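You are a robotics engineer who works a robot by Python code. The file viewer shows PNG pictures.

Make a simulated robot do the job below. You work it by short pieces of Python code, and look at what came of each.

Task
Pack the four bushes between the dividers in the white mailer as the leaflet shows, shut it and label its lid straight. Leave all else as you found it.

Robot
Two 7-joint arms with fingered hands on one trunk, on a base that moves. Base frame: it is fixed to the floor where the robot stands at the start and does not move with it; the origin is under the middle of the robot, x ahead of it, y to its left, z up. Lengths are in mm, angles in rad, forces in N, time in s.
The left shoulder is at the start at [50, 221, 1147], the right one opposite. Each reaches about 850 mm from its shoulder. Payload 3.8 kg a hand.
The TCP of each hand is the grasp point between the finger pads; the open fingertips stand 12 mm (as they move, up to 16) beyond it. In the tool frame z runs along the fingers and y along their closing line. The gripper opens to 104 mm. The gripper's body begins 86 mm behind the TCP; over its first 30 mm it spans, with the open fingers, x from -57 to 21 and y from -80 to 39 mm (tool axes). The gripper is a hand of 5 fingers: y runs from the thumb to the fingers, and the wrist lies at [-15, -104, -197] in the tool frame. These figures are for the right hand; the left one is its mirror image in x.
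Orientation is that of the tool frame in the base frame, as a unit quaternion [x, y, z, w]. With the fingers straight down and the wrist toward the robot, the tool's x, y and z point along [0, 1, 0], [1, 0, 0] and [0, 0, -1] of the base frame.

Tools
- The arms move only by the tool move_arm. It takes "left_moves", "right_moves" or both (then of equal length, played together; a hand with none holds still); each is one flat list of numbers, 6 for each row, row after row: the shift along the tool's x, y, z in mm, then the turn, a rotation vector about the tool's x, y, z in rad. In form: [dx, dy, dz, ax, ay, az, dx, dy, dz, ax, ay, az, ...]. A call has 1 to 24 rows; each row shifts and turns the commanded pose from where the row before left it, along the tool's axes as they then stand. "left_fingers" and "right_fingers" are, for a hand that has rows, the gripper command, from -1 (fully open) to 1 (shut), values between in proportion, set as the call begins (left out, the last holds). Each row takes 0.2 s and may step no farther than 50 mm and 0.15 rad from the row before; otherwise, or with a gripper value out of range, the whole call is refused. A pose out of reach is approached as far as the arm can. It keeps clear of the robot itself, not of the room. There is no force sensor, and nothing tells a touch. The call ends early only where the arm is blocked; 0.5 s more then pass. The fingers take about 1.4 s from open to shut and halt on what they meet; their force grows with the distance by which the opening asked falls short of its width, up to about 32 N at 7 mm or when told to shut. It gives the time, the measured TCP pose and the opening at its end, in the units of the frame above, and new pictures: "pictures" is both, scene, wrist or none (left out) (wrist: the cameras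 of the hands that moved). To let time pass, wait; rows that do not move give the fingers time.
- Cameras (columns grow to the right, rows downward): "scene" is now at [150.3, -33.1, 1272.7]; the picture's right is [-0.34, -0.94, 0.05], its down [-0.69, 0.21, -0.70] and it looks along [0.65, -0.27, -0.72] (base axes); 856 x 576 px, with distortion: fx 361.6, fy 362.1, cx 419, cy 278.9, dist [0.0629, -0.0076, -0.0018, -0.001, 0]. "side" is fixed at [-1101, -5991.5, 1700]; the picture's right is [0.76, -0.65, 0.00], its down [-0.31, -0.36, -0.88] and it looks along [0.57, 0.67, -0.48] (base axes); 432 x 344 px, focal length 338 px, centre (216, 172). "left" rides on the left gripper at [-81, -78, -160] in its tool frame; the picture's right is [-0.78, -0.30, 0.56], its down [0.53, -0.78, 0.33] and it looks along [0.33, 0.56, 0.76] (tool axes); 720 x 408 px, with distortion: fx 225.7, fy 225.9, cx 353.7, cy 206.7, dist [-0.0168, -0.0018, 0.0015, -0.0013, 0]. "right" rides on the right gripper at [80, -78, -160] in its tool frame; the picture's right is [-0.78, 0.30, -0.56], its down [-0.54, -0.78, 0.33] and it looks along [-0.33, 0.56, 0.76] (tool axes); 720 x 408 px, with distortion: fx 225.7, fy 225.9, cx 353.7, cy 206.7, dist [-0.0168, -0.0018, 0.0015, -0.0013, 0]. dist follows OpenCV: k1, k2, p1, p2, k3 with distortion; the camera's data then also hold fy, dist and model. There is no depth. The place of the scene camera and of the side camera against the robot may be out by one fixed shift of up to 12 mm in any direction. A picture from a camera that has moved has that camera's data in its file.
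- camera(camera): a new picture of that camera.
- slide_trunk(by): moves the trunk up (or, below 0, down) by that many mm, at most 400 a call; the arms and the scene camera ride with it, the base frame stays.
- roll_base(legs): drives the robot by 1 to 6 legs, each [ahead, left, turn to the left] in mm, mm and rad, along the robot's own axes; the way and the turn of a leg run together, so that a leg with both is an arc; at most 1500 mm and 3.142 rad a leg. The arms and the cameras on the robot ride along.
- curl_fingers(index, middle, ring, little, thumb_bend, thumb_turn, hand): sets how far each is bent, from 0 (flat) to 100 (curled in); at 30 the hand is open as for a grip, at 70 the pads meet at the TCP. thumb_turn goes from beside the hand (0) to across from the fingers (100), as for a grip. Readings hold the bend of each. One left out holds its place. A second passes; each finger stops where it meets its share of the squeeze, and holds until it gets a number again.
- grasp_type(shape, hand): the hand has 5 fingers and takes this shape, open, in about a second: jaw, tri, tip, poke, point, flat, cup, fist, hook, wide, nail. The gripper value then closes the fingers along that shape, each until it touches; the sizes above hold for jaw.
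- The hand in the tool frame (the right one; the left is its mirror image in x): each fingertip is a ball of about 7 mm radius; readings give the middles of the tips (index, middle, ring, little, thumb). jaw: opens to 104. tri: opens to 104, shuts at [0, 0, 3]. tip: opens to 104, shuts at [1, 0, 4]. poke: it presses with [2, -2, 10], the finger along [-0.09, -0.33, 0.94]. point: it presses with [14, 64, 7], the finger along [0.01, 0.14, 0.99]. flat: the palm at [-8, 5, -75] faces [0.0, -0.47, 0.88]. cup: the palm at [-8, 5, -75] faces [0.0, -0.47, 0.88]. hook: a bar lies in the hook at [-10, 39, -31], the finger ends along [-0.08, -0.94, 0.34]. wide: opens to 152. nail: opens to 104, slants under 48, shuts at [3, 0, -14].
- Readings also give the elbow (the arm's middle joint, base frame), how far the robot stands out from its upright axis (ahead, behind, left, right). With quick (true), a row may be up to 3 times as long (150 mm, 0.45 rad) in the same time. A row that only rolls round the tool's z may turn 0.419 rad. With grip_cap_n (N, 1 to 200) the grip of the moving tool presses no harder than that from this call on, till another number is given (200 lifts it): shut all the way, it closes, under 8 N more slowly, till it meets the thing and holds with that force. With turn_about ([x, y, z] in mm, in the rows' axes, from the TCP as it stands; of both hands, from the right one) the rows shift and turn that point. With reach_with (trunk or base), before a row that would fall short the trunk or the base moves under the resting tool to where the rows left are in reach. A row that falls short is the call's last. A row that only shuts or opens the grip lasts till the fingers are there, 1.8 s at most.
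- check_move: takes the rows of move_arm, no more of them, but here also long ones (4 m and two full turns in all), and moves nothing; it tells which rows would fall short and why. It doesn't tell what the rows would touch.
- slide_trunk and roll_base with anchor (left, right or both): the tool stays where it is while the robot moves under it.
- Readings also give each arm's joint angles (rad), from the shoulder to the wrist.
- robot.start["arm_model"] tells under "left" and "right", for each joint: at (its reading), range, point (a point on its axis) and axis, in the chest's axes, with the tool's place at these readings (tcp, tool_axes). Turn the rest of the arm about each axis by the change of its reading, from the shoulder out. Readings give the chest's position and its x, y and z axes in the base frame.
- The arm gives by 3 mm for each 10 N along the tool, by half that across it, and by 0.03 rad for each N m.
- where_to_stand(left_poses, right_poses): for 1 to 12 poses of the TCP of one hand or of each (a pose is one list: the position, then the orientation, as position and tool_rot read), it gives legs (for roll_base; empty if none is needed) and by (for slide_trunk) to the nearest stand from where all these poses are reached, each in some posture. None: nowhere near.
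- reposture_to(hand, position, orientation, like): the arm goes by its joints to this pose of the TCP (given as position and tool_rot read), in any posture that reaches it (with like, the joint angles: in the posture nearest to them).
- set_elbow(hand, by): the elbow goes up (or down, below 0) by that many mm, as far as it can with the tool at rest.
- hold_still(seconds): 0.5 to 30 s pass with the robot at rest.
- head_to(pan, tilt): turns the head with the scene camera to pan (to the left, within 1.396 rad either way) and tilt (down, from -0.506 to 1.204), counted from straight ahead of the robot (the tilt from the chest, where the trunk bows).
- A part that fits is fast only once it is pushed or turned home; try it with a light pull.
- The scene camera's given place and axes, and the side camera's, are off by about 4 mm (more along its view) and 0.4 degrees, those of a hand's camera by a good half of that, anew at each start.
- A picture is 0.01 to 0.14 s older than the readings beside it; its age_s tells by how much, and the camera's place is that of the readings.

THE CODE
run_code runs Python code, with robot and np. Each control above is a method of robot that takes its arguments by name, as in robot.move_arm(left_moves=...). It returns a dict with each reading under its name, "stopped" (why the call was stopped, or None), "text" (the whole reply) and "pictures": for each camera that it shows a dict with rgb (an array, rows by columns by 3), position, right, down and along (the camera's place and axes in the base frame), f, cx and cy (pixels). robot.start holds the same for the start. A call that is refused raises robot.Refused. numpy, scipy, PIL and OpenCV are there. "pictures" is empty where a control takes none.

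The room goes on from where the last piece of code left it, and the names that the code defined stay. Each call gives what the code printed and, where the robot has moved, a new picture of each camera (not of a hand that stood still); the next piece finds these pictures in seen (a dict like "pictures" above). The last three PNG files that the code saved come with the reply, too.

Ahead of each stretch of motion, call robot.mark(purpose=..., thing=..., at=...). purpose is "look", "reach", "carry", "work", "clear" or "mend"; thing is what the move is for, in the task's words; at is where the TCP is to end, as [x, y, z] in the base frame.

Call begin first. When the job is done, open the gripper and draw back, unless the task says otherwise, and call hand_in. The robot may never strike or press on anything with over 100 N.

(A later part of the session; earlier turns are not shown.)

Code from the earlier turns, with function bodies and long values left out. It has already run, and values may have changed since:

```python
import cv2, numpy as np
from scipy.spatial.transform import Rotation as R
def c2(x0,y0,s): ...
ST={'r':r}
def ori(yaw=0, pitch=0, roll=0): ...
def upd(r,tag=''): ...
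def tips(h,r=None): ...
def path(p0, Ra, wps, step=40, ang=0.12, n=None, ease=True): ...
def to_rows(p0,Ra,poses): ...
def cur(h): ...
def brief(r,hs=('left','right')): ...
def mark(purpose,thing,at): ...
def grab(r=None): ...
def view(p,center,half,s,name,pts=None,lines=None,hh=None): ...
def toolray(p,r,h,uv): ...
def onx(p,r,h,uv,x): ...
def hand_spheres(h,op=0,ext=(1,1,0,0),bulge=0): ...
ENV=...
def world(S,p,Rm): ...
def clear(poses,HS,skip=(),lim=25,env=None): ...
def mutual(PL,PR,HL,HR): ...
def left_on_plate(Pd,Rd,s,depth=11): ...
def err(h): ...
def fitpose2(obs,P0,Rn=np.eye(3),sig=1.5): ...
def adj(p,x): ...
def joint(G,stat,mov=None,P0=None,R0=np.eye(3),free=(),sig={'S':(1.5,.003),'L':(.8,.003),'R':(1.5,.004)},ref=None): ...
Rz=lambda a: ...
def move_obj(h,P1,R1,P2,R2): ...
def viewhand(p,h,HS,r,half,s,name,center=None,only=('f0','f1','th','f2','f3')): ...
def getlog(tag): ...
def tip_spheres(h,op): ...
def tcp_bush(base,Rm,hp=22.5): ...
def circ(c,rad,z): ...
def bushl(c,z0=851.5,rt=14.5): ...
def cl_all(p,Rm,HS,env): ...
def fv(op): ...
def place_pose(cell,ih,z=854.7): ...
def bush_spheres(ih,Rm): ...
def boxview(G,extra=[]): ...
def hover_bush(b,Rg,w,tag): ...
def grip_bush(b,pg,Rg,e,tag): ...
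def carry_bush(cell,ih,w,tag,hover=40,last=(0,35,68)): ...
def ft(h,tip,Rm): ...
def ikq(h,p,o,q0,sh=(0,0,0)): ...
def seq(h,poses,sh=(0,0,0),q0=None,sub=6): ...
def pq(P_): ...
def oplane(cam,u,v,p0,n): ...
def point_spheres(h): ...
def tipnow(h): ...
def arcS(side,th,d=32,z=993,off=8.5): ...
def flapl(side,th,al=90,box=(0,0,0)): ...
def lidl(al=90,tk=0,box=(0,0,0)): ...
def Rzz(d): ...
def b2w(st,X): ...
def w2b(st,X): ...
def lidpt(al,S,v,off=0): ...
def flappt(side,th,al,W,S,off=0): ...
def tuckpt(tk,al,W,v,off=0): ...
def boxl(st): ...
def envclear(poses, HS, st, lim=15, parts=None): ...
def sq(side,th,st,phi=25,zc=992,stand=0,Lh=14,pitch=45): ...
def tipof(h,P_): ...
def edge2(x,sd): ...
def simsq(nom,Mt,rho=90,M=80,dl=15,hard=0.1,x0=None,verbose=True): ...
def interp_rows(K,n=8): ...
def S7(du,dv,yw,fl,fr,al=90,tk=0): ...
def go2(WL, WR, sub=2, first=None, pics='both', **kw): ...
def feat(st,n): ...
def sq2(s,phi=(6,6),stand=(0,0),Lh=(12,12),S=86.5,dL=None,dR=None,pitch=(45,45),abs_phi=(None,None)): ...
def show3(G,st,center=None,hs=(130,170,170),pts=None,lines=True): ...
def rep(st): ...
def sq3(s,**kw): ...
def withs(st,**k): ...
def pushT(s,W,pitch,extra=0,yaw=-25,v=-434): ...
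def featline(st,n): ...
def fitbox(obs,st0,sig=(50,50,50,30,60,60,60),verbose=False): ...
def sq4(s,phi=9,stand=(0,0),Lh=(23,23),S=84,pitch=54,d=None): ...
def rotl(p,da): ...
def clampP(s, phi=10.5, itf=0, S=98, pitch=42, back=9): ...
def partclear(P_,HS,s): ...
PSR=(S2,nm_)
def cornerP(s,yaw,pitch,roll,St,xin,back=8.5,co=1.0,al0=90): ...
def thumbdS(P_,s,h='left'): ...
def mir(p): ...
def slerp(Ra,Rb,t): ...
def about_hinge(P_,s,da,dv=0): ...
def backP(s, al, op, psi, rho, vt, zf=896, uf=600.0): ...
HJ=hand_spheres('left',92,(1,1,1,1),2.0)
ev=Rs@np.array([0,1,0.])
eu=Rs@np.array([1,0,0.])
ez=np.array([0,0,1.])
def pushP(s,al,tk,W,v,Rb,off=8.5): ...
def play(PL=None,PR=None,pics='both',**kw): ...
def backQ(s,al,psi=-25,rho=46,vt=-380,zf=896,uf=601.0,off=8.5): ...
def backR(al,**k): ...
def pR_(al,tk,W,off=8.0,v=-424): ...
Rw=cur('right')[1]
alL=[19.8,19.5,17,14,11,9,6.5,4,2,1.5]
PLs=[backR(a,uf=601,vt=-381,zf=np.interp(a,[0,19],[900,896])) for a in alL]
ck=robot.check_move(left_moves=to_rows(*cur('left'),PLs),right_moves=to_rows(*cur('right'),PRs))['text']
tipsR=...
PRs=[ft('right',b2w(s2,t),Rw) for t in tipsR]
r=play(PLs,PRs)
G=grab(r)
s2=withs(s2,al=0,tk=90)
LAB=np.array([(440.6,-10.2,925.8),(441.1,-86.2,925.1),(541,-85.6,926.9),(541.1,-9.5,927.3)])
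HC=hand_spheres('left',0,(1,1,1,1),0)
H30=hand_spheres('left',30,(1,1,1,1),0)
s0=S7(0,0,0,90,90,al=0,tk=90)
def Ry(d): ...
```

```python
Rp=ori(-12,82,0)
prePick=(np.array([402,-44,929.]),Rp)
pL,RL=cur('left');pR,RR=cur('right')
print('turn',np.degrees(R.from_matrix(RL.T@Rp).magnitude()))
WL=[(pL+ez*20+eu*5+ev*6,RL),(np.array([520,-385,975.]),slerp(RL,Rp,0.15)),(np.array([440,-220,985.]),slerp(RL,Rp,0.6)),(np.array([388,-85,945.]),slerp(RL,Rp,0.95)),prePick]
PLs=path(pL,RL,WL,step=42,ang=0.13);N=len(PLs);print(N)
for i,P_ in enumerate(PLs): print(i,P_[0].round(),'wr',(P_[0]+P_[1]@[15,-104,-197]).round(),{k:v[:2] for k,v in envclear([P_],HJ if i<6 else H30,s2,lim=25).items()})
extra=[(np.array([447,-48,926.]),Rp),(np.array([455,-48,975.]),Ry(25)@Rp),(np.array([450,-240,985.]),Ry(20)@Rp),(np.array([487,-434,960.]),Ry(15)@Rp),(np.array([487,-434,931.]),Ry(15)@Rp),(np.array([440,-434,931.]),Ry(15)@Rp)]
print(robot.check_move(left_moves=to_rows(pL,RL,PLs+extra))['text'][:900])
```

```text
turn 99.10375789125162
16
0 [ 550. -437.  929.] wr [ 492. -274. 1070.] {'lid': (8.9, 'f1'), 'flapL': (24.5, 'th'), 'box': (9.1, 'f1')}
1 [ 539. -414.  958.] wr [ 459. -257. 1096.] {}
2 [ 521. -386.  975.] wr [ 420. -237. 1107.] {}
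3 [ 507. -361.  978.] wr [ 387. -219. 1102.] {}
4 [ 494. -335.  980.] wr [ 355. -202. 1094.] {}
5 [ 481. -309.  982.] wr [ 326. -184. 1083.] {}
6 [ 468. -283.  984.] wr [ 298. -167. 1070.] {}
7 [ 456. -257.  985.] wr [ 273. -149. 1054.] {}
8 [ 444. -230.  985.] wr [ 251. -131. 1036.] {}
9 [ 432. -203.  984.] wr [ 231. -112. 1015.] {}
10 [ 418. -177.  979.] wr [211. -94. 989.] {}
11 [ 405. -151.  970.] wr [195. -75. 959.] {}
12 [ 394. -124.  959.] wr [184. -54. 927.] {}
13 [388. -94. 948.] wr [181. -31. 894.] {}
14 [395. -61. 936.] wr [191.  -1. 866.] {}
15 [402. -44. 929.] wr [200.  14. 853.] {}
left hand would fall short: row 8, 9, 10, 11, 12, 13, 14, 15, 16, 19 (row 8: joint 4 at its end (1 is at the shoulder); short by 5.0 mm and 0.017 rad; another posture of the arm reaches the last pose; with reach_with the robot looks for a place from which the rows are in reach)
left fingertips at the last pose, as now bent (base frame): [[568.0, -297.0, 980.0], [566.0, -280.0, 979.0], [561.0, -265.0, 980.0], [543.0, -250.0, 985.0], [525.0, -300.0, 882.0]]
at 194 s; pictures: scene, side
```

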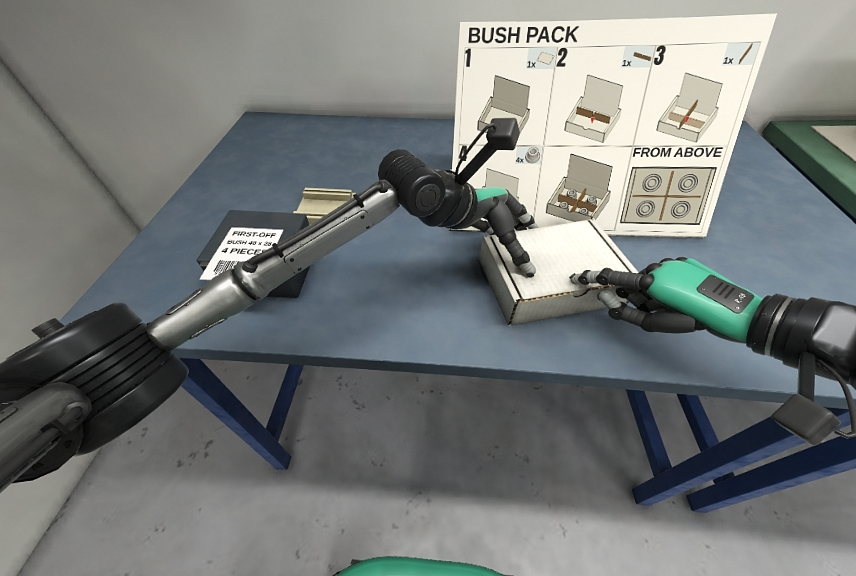

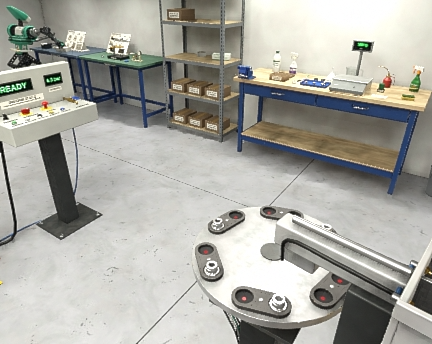

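```python
D=np.array([150,0,0.])
hi=(np.array([545,-75,1015.]),ori(-14,74,0))
WL=[(pL+ez*20+eu*5+ev*6,RL),(np.array([545,-385,978.]),slerp(RL,hi[1],0.12)),(np.array([545,-225,1005.]),slerp(RL,hi[1],0.58)),hi]
PLs=path(pL,RL,WL,step=42,ang=0.13);N=len(PLs);print(N)
for i,P_ in enumerate(PLs): print(i,P_[0].round(),'wr',(P_[0]+P_[1]@[15,-104,-197]).round(),{k:v[:2] for k,v in envclear([P_],HJ,s2,lim=40).items()})
for dd in ((150,0,0),(150,50,0),(200,50,0)):
    ex=[(p+dd,o) for p,o in [prePick]+extra]
    t=robot.check_move(left_moves=to_rows(pL,RL,PLs+ex))['text'];print(dd,t[:t.find('left fingertips')])
    q=np.array(ST['r']['left_joint angles'])
    for pp,oo in PLs: q,e,el=ikq('left',pp,oo,q,np.zeros(3))
    p0,Ra=PLs[-1]
    for P_ in ex:
        for pp,oo in path(p0,Ra,[P_],n=5,ease=False): q,e,el=ikq('left',pp,oo,q,np.zeros(3))
        p0,Ra=P_;print('   ',(P_[0]-dd).round(),'e%.0f'%e,q.round(1),el.round())
```

```text
15
0 [ 550. -437.  929.] wr [ 493. -274. 1070.] {'lid': (8.8, 'f1'), 'flapL': (24.5, 'th'), 'box': (9.0, 'f1')}
1 [ 547. -410.  961.] wr [ 472. -253. 1101.] {'lid': (33.0, 'f2'), 'flapL': (37.3, 'f2'), 'box': (33.7, 'f2')}
2 [ 545. -380.  980.] wr [ 452. -229. 1115.] {}
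3 [ 545. -353.  987.] wr [ 433. -210. 1116.] {}
4 [ 545. -327.  992.] wr [ 415. -192. 1113.] {}
5 [ 545. -301.  997.] wr [ 398. -174. 1106.] {}
6 [ 545. -275. 1000.] wr [ 382. -156. 1096.] {}
7 [ 545. -249. 1003.] wr [ 369. -138. 1083.] {}
8 [ 545. -222. 1005.] wr [ 357. -119. 1069.] {}
9 [ 545. -196. 1008.] wr [ 348. -100. 1053.] {}
10 [ 545. -169. 1010.] wr [ 341.  -81. 1036.] {}
11 [ 545. -142. 1012.] wr [ 337.  -60. 1018.] {}
12 [ 545. -115. 1014.] wr [335. -40. 999.] {'disp': (29.6, 'th')}
13 [ 545.  -87. 1015.] wr [336. -18. 979.] {'disp': (28.6, 'th')}
14 [ 545.  -75. 1015.] wr [337.  -8. 969.] {'disp': (28.3, 'th')}
(150, 0, 0) every row is in reach

    [402. -44. 929.] e0 [ 0.   0.   0.3  1.8 -0.7  0.7  1. ] [ 38. -93. 855.]
    [447. -48. 926.] e0 [ 0.2  0.   0.3  1.6 -0.8  0.7  0.9] [ 82. -91. 857.]
    [455. -48. 975.] e0 [ 0.2  0.9 -0.2  2.  -0.5 -0.2  1.4] [ 80. 119. 968.]
    [ 450. -240.  985.] e0 [ 0.4  0.5 -0.5  2.  -0.7 -0.5  1.2] [132.  11. 895.]
    [ 487. -434.  960.] e0 [ 0.6 -0.1 -0.8  1.4 -1.4 -0.6  1.6] [ 190. -146.  895.]
    [ 487. -434.  931.] e0 [ 0.6 -0.  -0.8  1.4 -1.5 -0.6  1.7] [ 190. -142.  894.]
    [ 440. -434.  931.] e0 [ 0.5  0.  -0.8  1.5 -1.5 -0.7  1.6] [ 157. -131.  877.]
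(150, 50, 0) every row is in reach

    [402. -44. 929.] e0 [ 0.   0.1  0.4  1.7 -0.7  0.7  1. ] [ 47. -64. 858.]
    [447. -48. 926.] e0 [ 0.2  0.1  0.4  1.5 -0.7  0.7  1. ] [ 89. -62. 862.]
    [455. -48. 975.] e0 [ 0.1  1.  -0.1  1.9 -0.5 -0.1  1.6] [ 68. 129. 980.]
    [ 450. -240.  985.] e0 [ 0.3  0.6 -0.5  2.  -0.7 -0.5  1.4] [119.  51. 914.]
    [ 487. -434.  960.] e0 [ 0.5  0.1 -0.7  1.6 -1.3 -0.5  1.6] [ 179. -110.  886.]
    [ 487. -434.  931.] e0 [ 0.5  0.1 -0.8  1.5 -1.5 -0.6  1.7] [ 177. -107.  886.]
    [ 440. -434.  931.] e0 [ 0.4  0.1 -0.8  1.7 -1.4 -0.6  1.6] [144. -95. 872.]
(200, 50, 0) every row is in reach

    [402. -44. 929.] e0 [ 0.2  0.1  0.4  1.5 -0.7  0.7  1. ] [ 94. -58. 863.]
    [447. -48. 926.] e0 [ 0.4  0.1  0.3  1.3 -0.7  0.7  0.9] [138. -58. 874.]
    [455. -48. 975.] e0 [ 0.4  0.9 -0.3  1.7 -0.6 -0.1  1.6] [116. 121. 981.]
    [ 450. -240.  985.] e0 [ 0.5  0.6 -0.6  1.8 -0.7 -0.4  1.4] [160.  42. 925.]
    [ 487. -434.  960.] e0 [ 0.7  0.  -0.8  1.4 -1.4 -0.5  1.7] [ 219. -117.  911.]
    [ 487. -434.  931.] e0 [ 0.7  0.1 -0.8  1.3 -1.5 -0.6  1.9] [ 219. -115.  911.]
    [ 440. -434.  931.] e0 [ 0.6  0.1 -0.8  1.5 -1.4 -0.6  1.7] [ 185. -101.  890.]
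at 194 s; pictures: scene, side
```

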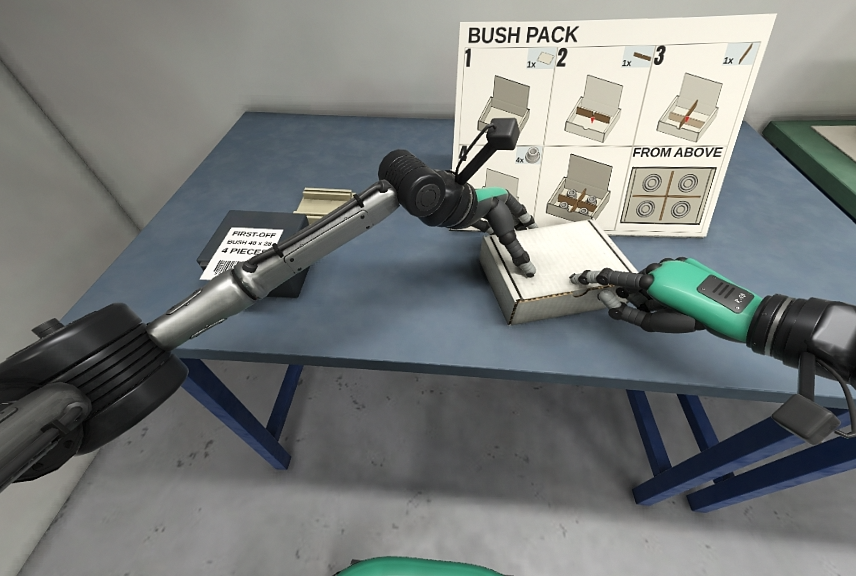

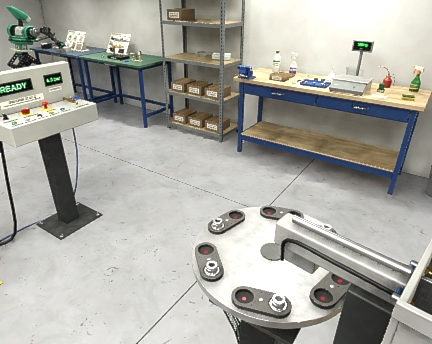

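```python
s2=withs(s2,du=3.2,dv=-50.3,yw=16.3)
K=[b2w(s2,t) for t in [(481,-435,921),(483,-462,931),(485,-500,931),(486,-531,922),(486,-540,903),(486,-537,890)]]
for t in (0.04,0.16,0.32,0.5,0.68,0.84,0.96,1.0):
    st_=withs(s2,du=3.2*(1-t),dv=-50.3*(1-t),yw=16.3*(1-t));K.append(b2w(st_,(486,-529.5,888)))
K.append(np.array([486,-538,892.]))
PRs=[ft('right',k,RR) for k in K];print(len(PRs),len(PLs))
for i,P_ in enumerate(PRs[:7]): print(i,K[i].round(),partclear(P_,PSR,s2),{k:v[:2] for k,v in envclear([P_],PSR,s2,lim=12).items() if k=='table'})
print(partclear(PRs[-2],PSR,s0),envclear([PRs[-2]],PSR,s0,lim=20))
ck=robot.check_move(left_moves=to_rows(pL,RL,PLs),right_moves=to_rows(pR,RR,PRs))['text'];print(ck[:60])
```

```text
15 15
0 [ 486. -499.  921.] {'tip-lid': 7.2, 'tip-box': 8.6} {}
1 [ 496. -524.  931.] {} {}
2 [ 509. -560.  931.] {} {}
3 [ 518. -589.  922.] {'tip-box': 11.4} {}
4 [ 521. -598.  903.] {'tip-box': 9.9} {}
5 [ 520. -595.  890.] {'tip-box': 6.9, 'f0-box': 8.8} {}
6 [ 516. -586.  888.] {'tip-flapR': 6.4, 'tip-box': -3.0, 'f0-lid': 10.6, 'f0-flapR': 8.5, 'f0-box': -1.1} {}
{'tip-flapR': 9.4, 'tip-box': -0.6, 'f0-box': 2.3} {'lid': (14.8, 'f0', 0), 'flapR': (9.4, 'tip', 0), 'box': (-0.6, 'tip', 0)}
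every row is in reach
left fingertips at the last pose, as n
at 194 s; pictures: scene, side
```

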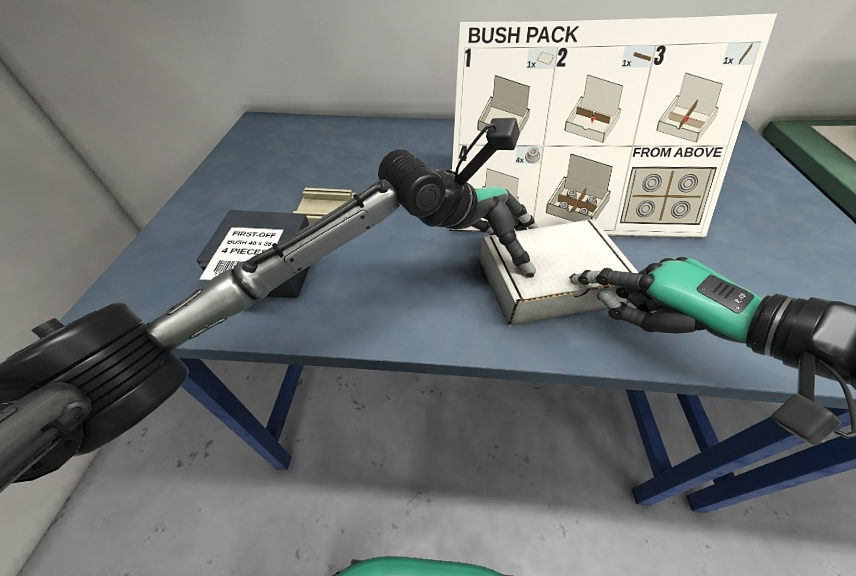

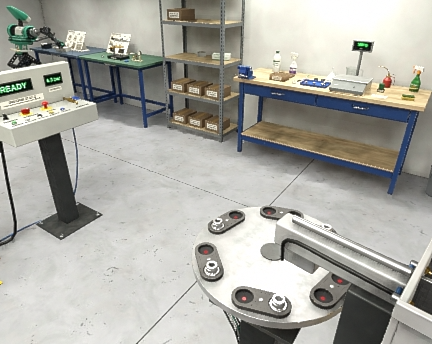

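```python
K[-1]=np.array([486,-540,896.]);K+= [np.array([490,-552,922.]),np.array([500,-560,945.])]
PRs=[ft('right',k,RR) for k in K]
PLs=path(pL,RL,WL,n=len(PRs))
mark('carry','white mailer: slide it back to its place',PRs[13][0])
r=play(PLs,PRs)
G=grab(r);show3(G,s0,center=(520,-434,900),hs=(100,150,120),lines=True)
view(G['L'],(490,-48,926),120,4,'b.png',pts=LAB)
```

```text
left t 198.0 [ 545.5  -74.8 1014.9] gap 94.6 bend [34.0, 33.0, 33.0, 34.0, 33.0, 97.0] elbow [ 28. 117. 960.] q [-0.1  0.9 -0.1  2.1 -1.7 -0.3  2.5]  err [ 0.5  0.2 -0.1] 0.005
right t 198.0 [ 468.6 -607.8  914.6] gap 0.4 bend [28.0, 100.0, 100.0, 100.0, 98.0, 87.0] elbow [ 119. -807. 1269.] q [-0.2  2.1 -0.3  2.   1.   0.5  0.6]  err [-1.1  0.7 -0.9] 0.006
a.png c2(424,163,5)
b.png c2(420,27,3)
c.png c2(172,22,4)
b.png c2(243,168,4)
at 198 s; pictures: scene, right, left, side, a.png, c.png, b.png
```

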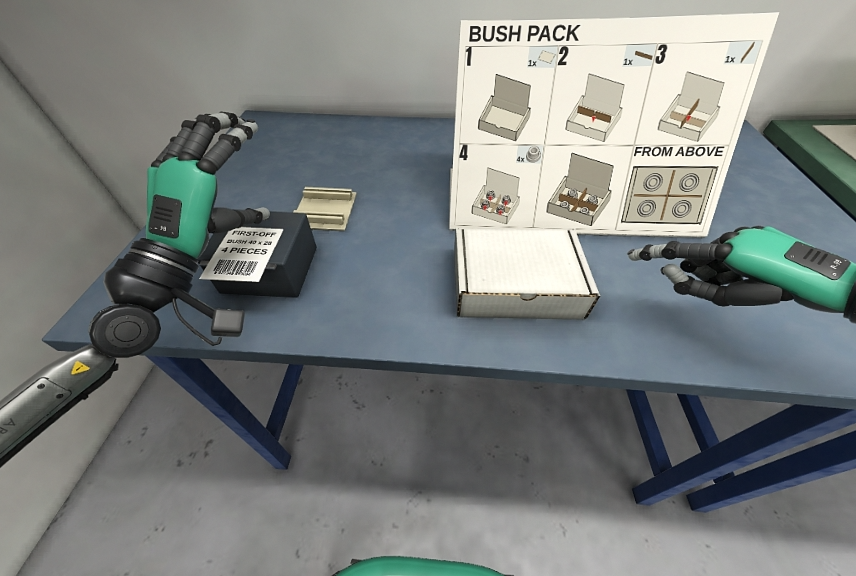

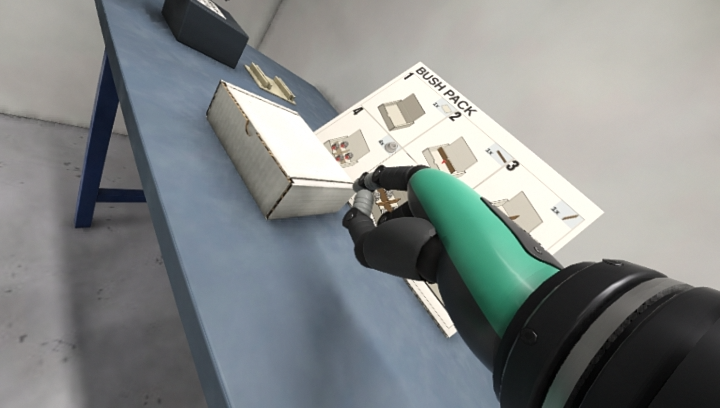

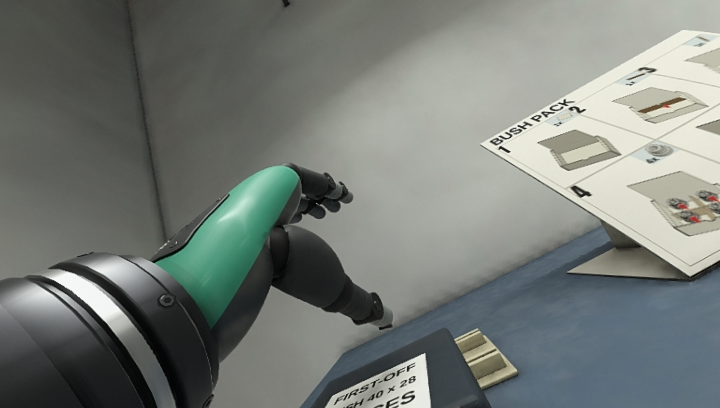

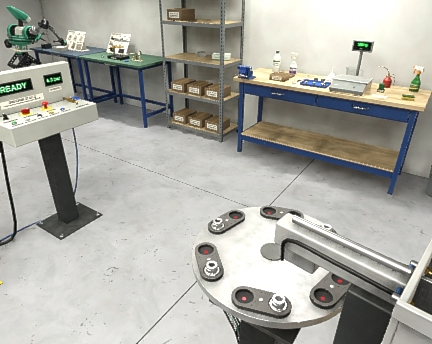

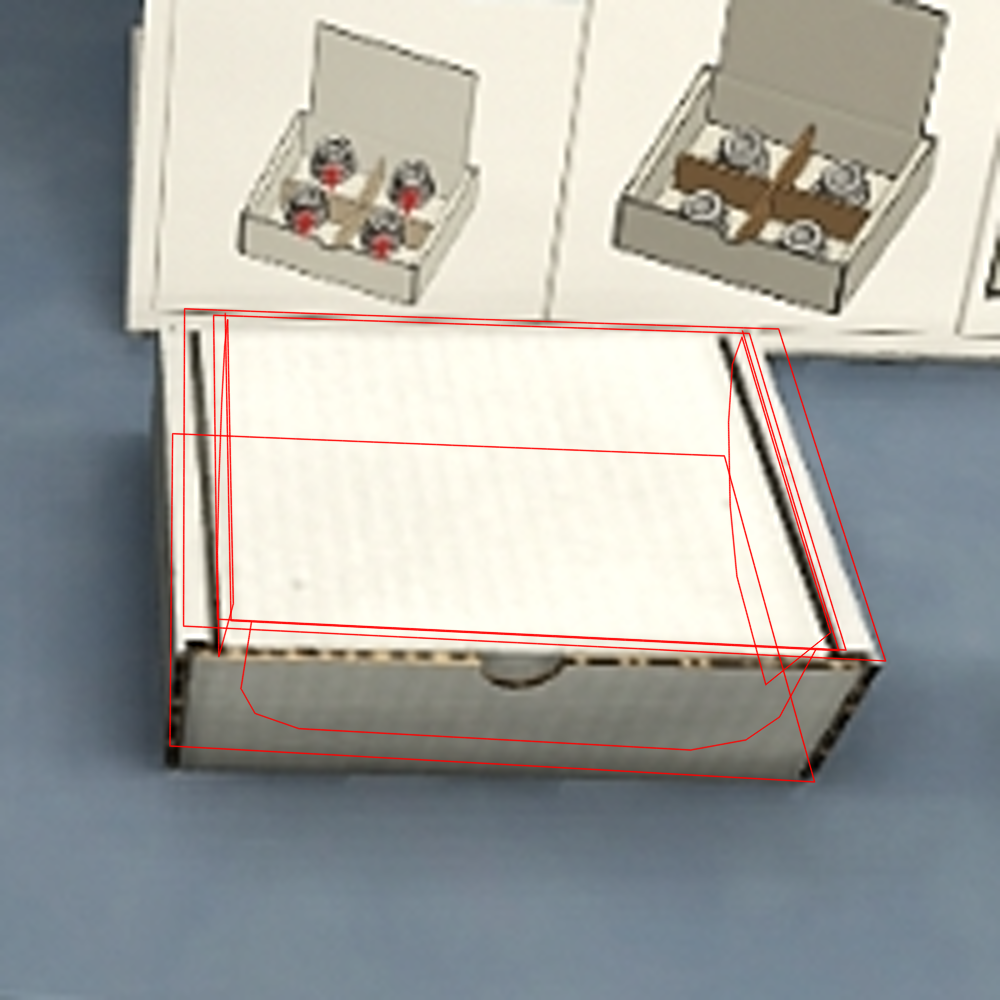

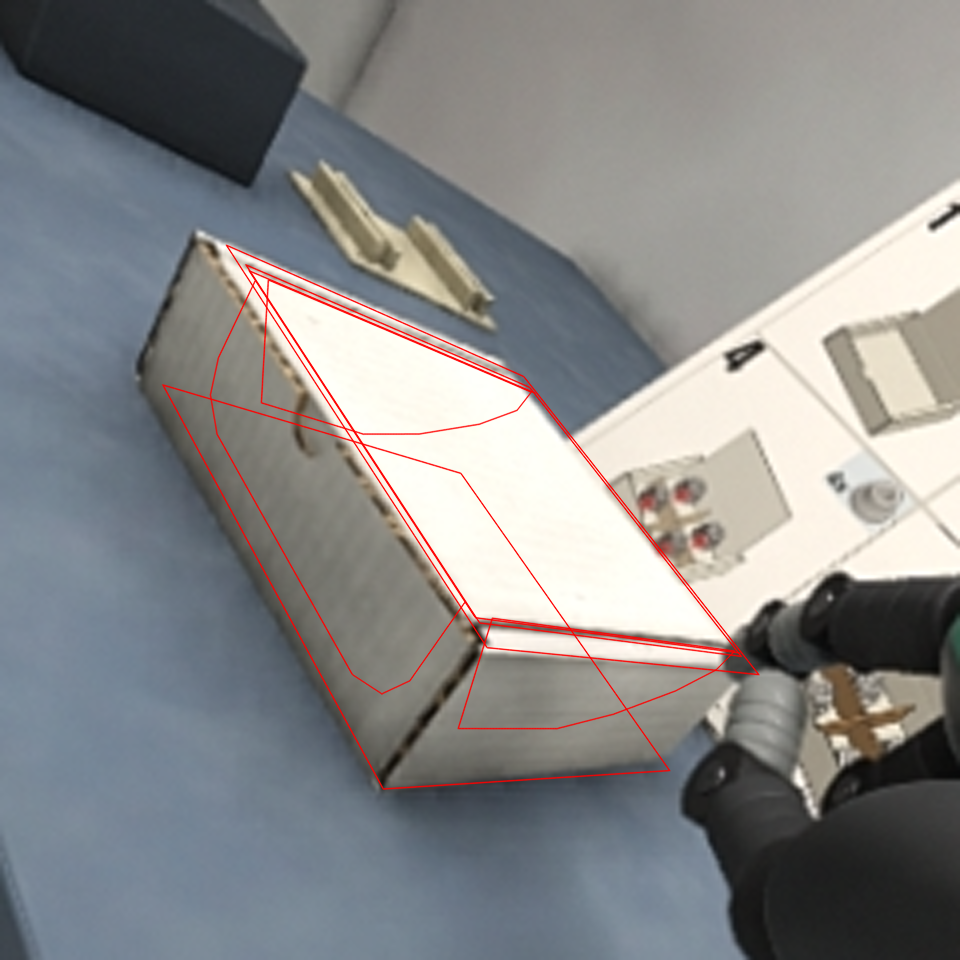

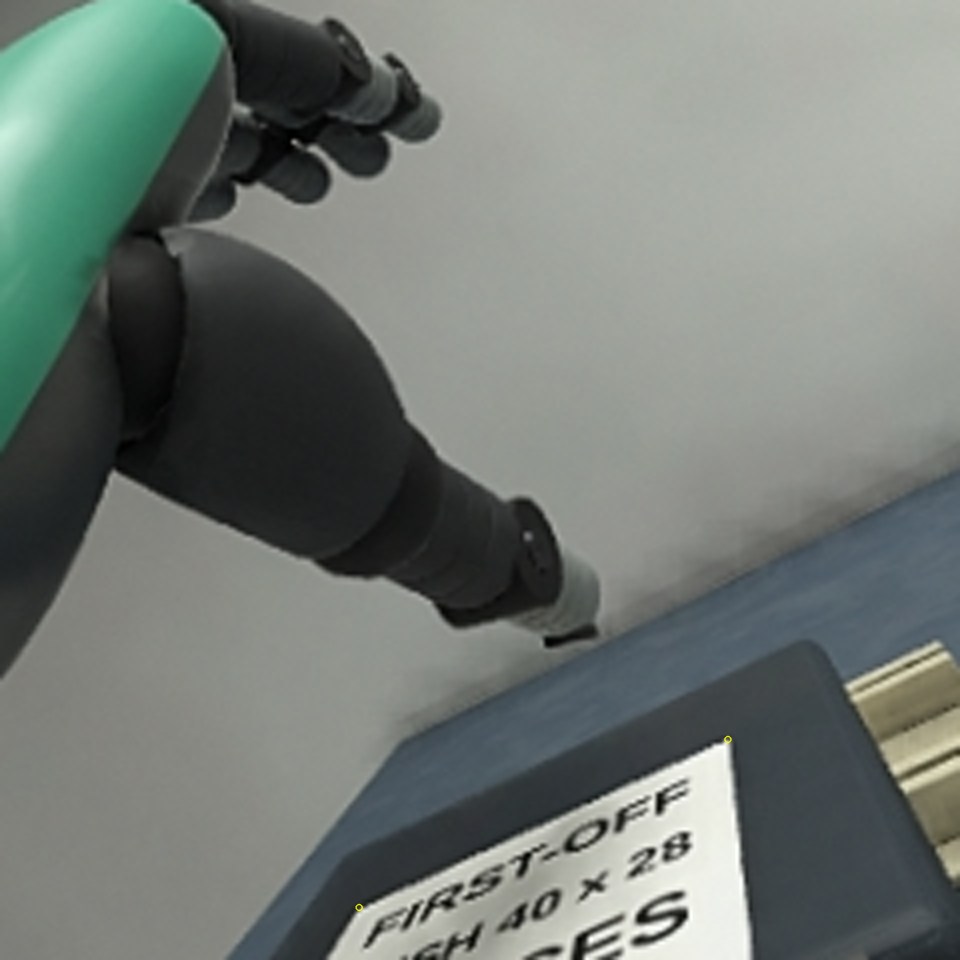

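```python
a=c2(424,163,5);c=c2(172,22,4)
obs={'S':(G['S'],{'FLt':a(177,648),'FLb':a(166,768),'FRt':a(882,664),'FRb':a(812,781),'BLt':a(163,325),'BRt':a(757,334),'notchL':a(480,657),'notchR':a(566,660)}),
'R':(G['R'],{'FLt':c(196,234),'FLb':c(138,378),'FRt':c(486,648),'FRb':c(381,792)})}
sB=fitbox(obs,s0,verbose=True);G_shut=G
print(fitbox({'S':obs['S']},s0))
mark('reach','label on its dispenser',hi[0]-D)
r=upd(robot.roll_base(legs=[[-150,0,0]]));CMD={'left':None,'right':None};print(r['text'][:300])
brief(r,['left','right'])
G=grab(r);show3(G,sB,center=(520,-434,900),hs=(80,150,120),lines=True)
view(G['L'],(490,-48,926),120,4,'b.png',pts=LAB)
```

```text
state du,dv,yaw,lid,flapL,flapR,tuck [-7.7  1.6  2.9  0.  90.  90.  90. ] shifts [-1.8 -1.3  1.7  0.4] rms 0.67
[ 1.1  0.3  1.1  0.2  0.2  0.3 -0.9  0.4 -0.5  0.9 -0.7 -1.6  0.1 -0.5  0.4 -0.4 -1.3 -0.9  1.6  0.4  0.1  0.4 -1.  -0.3 -0.2 -1.   0.4  0.1 -0.1
  0.   0.   0.   0.   0.   0. ]
state du,dv,yaw,lid,flapL,flapR,tuck [-6.9  3.7  2.5  0.  90.  90.  90. ] shifts [-0.1 -0.6] rms 0.52
[-6.9  3.7  2.5  0.  90.  90.  90. ]
t: 200.1
left_position: [401.7, 34.8, 1013.8]
left_tool_rot: [0.555, 0.575, 0.432, 0.418]
left_finger_gap: 94.6
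left_shape: jaw
left_bend: [34.0, 33.0, 33.0, 34.0, 33.0, 97.0]
left_fingertips: [[-6.6, 54.9, 4.1], [10.3, 55.6, 4.4], [27.2, 54.6, 0.0], [43.6, 53.8, -18.1], [-0.3, -56.0, 2.0]]
left_joi
left t 200.1 [ 395.7  -77.3 1013.8] gap 94.6 bend [34.0, 33.0, 33.0, 34.0, 33.0, 97.0] elbow [-118.  119.  961.] q [-0.1  0.9 -0.1  2.1 -1.7 -0.4  2.5] 
right t 200.1 [ 318.5 -609.1  914.1] gap 0.4 bend [28.0, 100.0, 100.0, 100.0, 98.0, 87.0] elbow [ -32. -808. 1269.] q [-0.2  2.1 -0.3  2.   1.   0.5  0.6] 
a.png c2(433,121,6)
b.png c2(420,41,3)
c.png c2(231,39,4)
b.png c2(270,168,4)
at 200 s; pictures: scene, right, left, side, a.png, c.png, b.png
```

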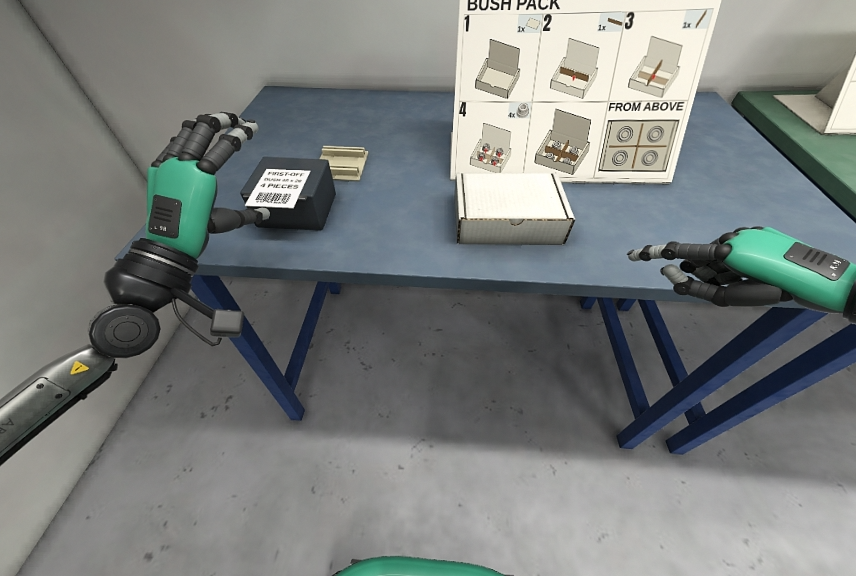

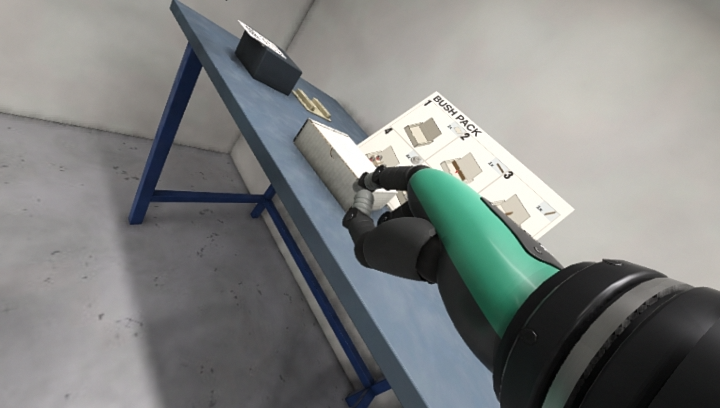

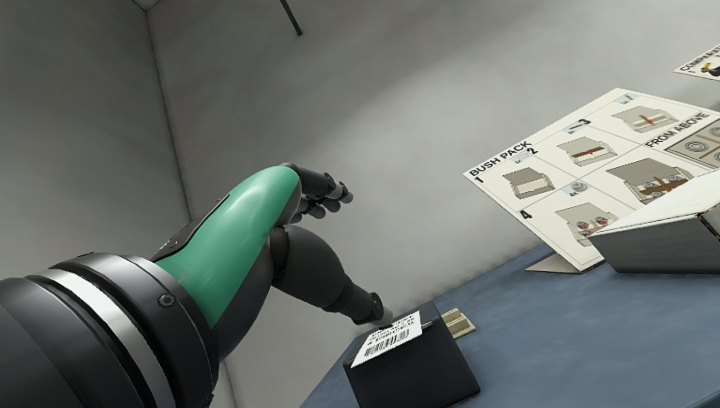

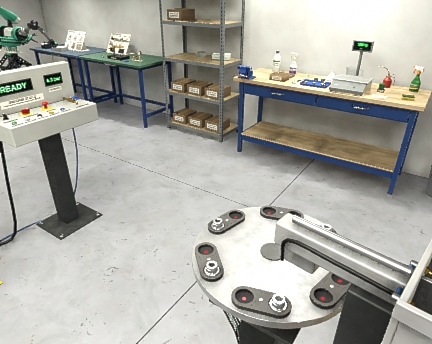

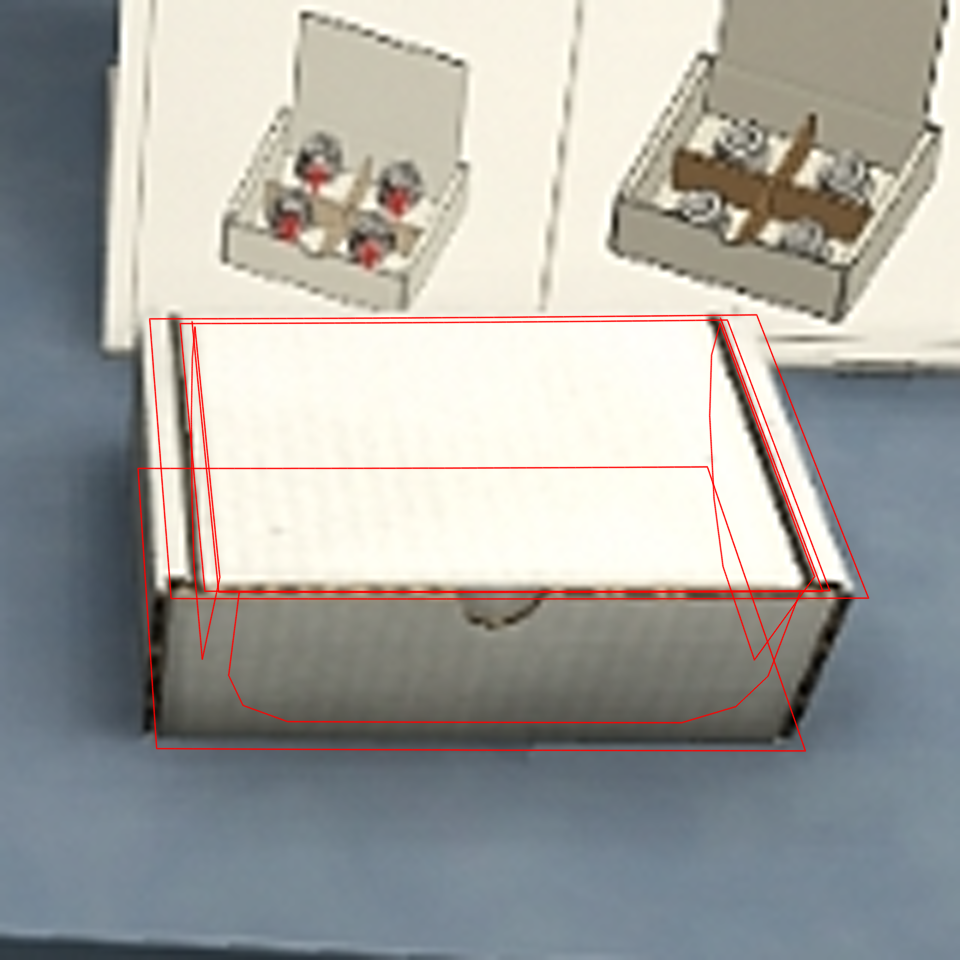

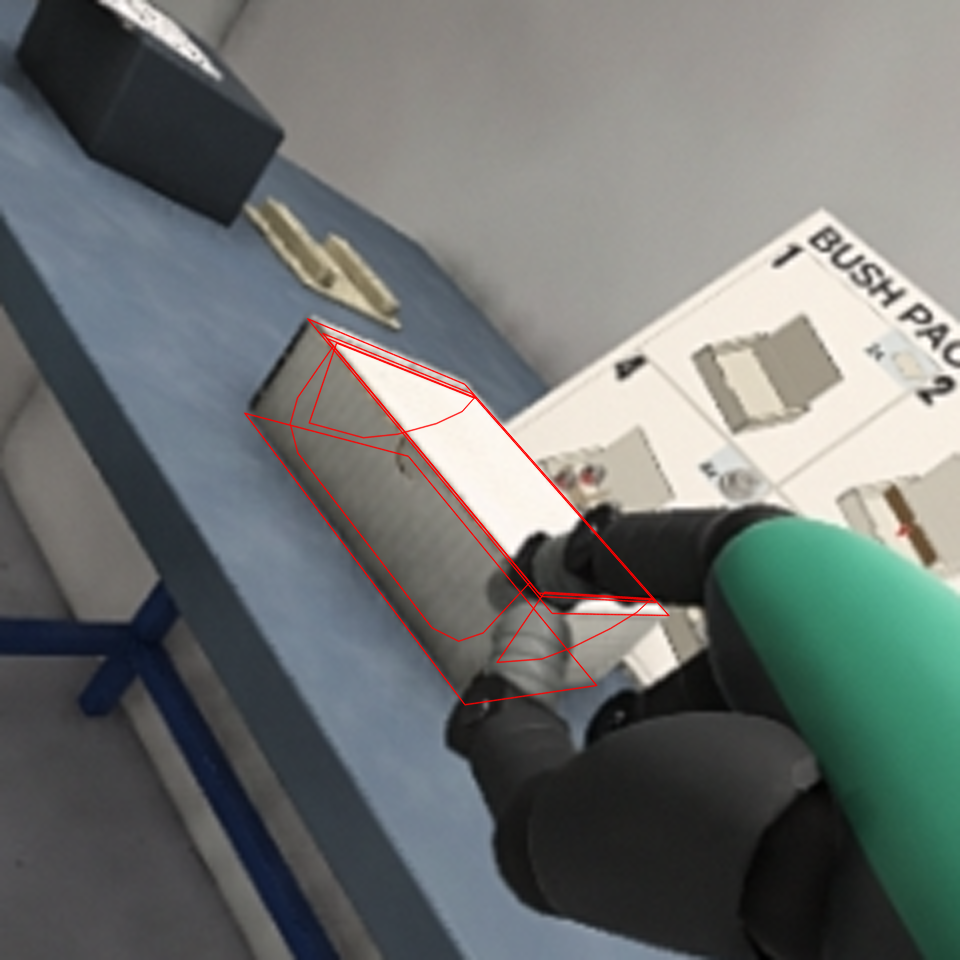

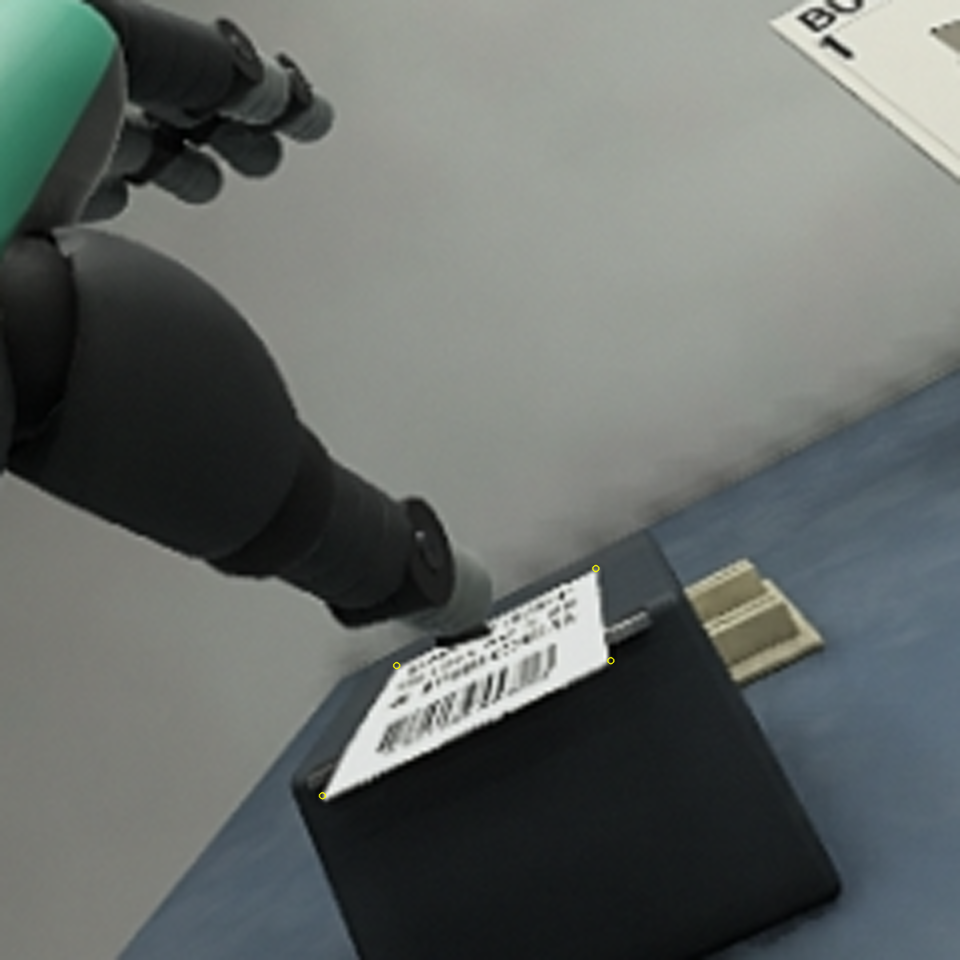

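```python
prePick=(np.array([418,-43.5,926.]),Rp)
PLs=path(*cur('left'),[(np.array([400,-52,950.]),slerp(cur('left')[1],Rp,0.8)),prePick],step=26,ang=0.1)
for i,P_ in enumerate(PLs): print(i,P_[0].round(),{k:v[:2] for k,v in envclear([P_],HJ if i<3 else H30,sB,lim=25).items()})
mark('reach','label on its dispenser',(447,-48,926))
r=play(PLs,None,left_fingers=fv(30))
G=grab(r);print(tips('left').round(1))
view(G['L'],(455,-48,926),90,6,'a.png',pts=np.r_[LAB,tips('left')])
view(G['S'],(455,-48,926),55,9,'b.png',pts=np.r_[LAB,tips('left')])
view(G['R'],(455,-48,926),50,10,'c.png',pts=np.r_[LAB,tips('left')])
```

```text
0 [396. -71. 999.] {}
1 [397. -62. 975.] {}
2 [399. -53. 954.] {}
3 [410. -46. 934.] {}
4 [418. -44. 926.] {'label': (15.7, 'f2')}
left t 201.5 [416.6 -42.4 926.6] gap 32.6 bend [59.0, 58.0, 58.0, 57.0, 57.0, 100.0] elbow [-82. 114. 953.] q [ 0.1  0.9 -0.4  1.7 -2.1 -0.8  2.9]  err [-1.4  1.1  0.6] 0.006
[[421.9 -50.1 946.9]
 [425.4 -33.5 948.2]
 [426.  -16.4 949.7]
 [417.6   1.9 953.8]
 [416.2 -42.  903.1]]
a.png c2(287,162,6)
b.png c2(217,146,9)
c.png c2(200,0,10)
at 202 s; pictures: scene, left, side, a.png, b.png, c.png
```

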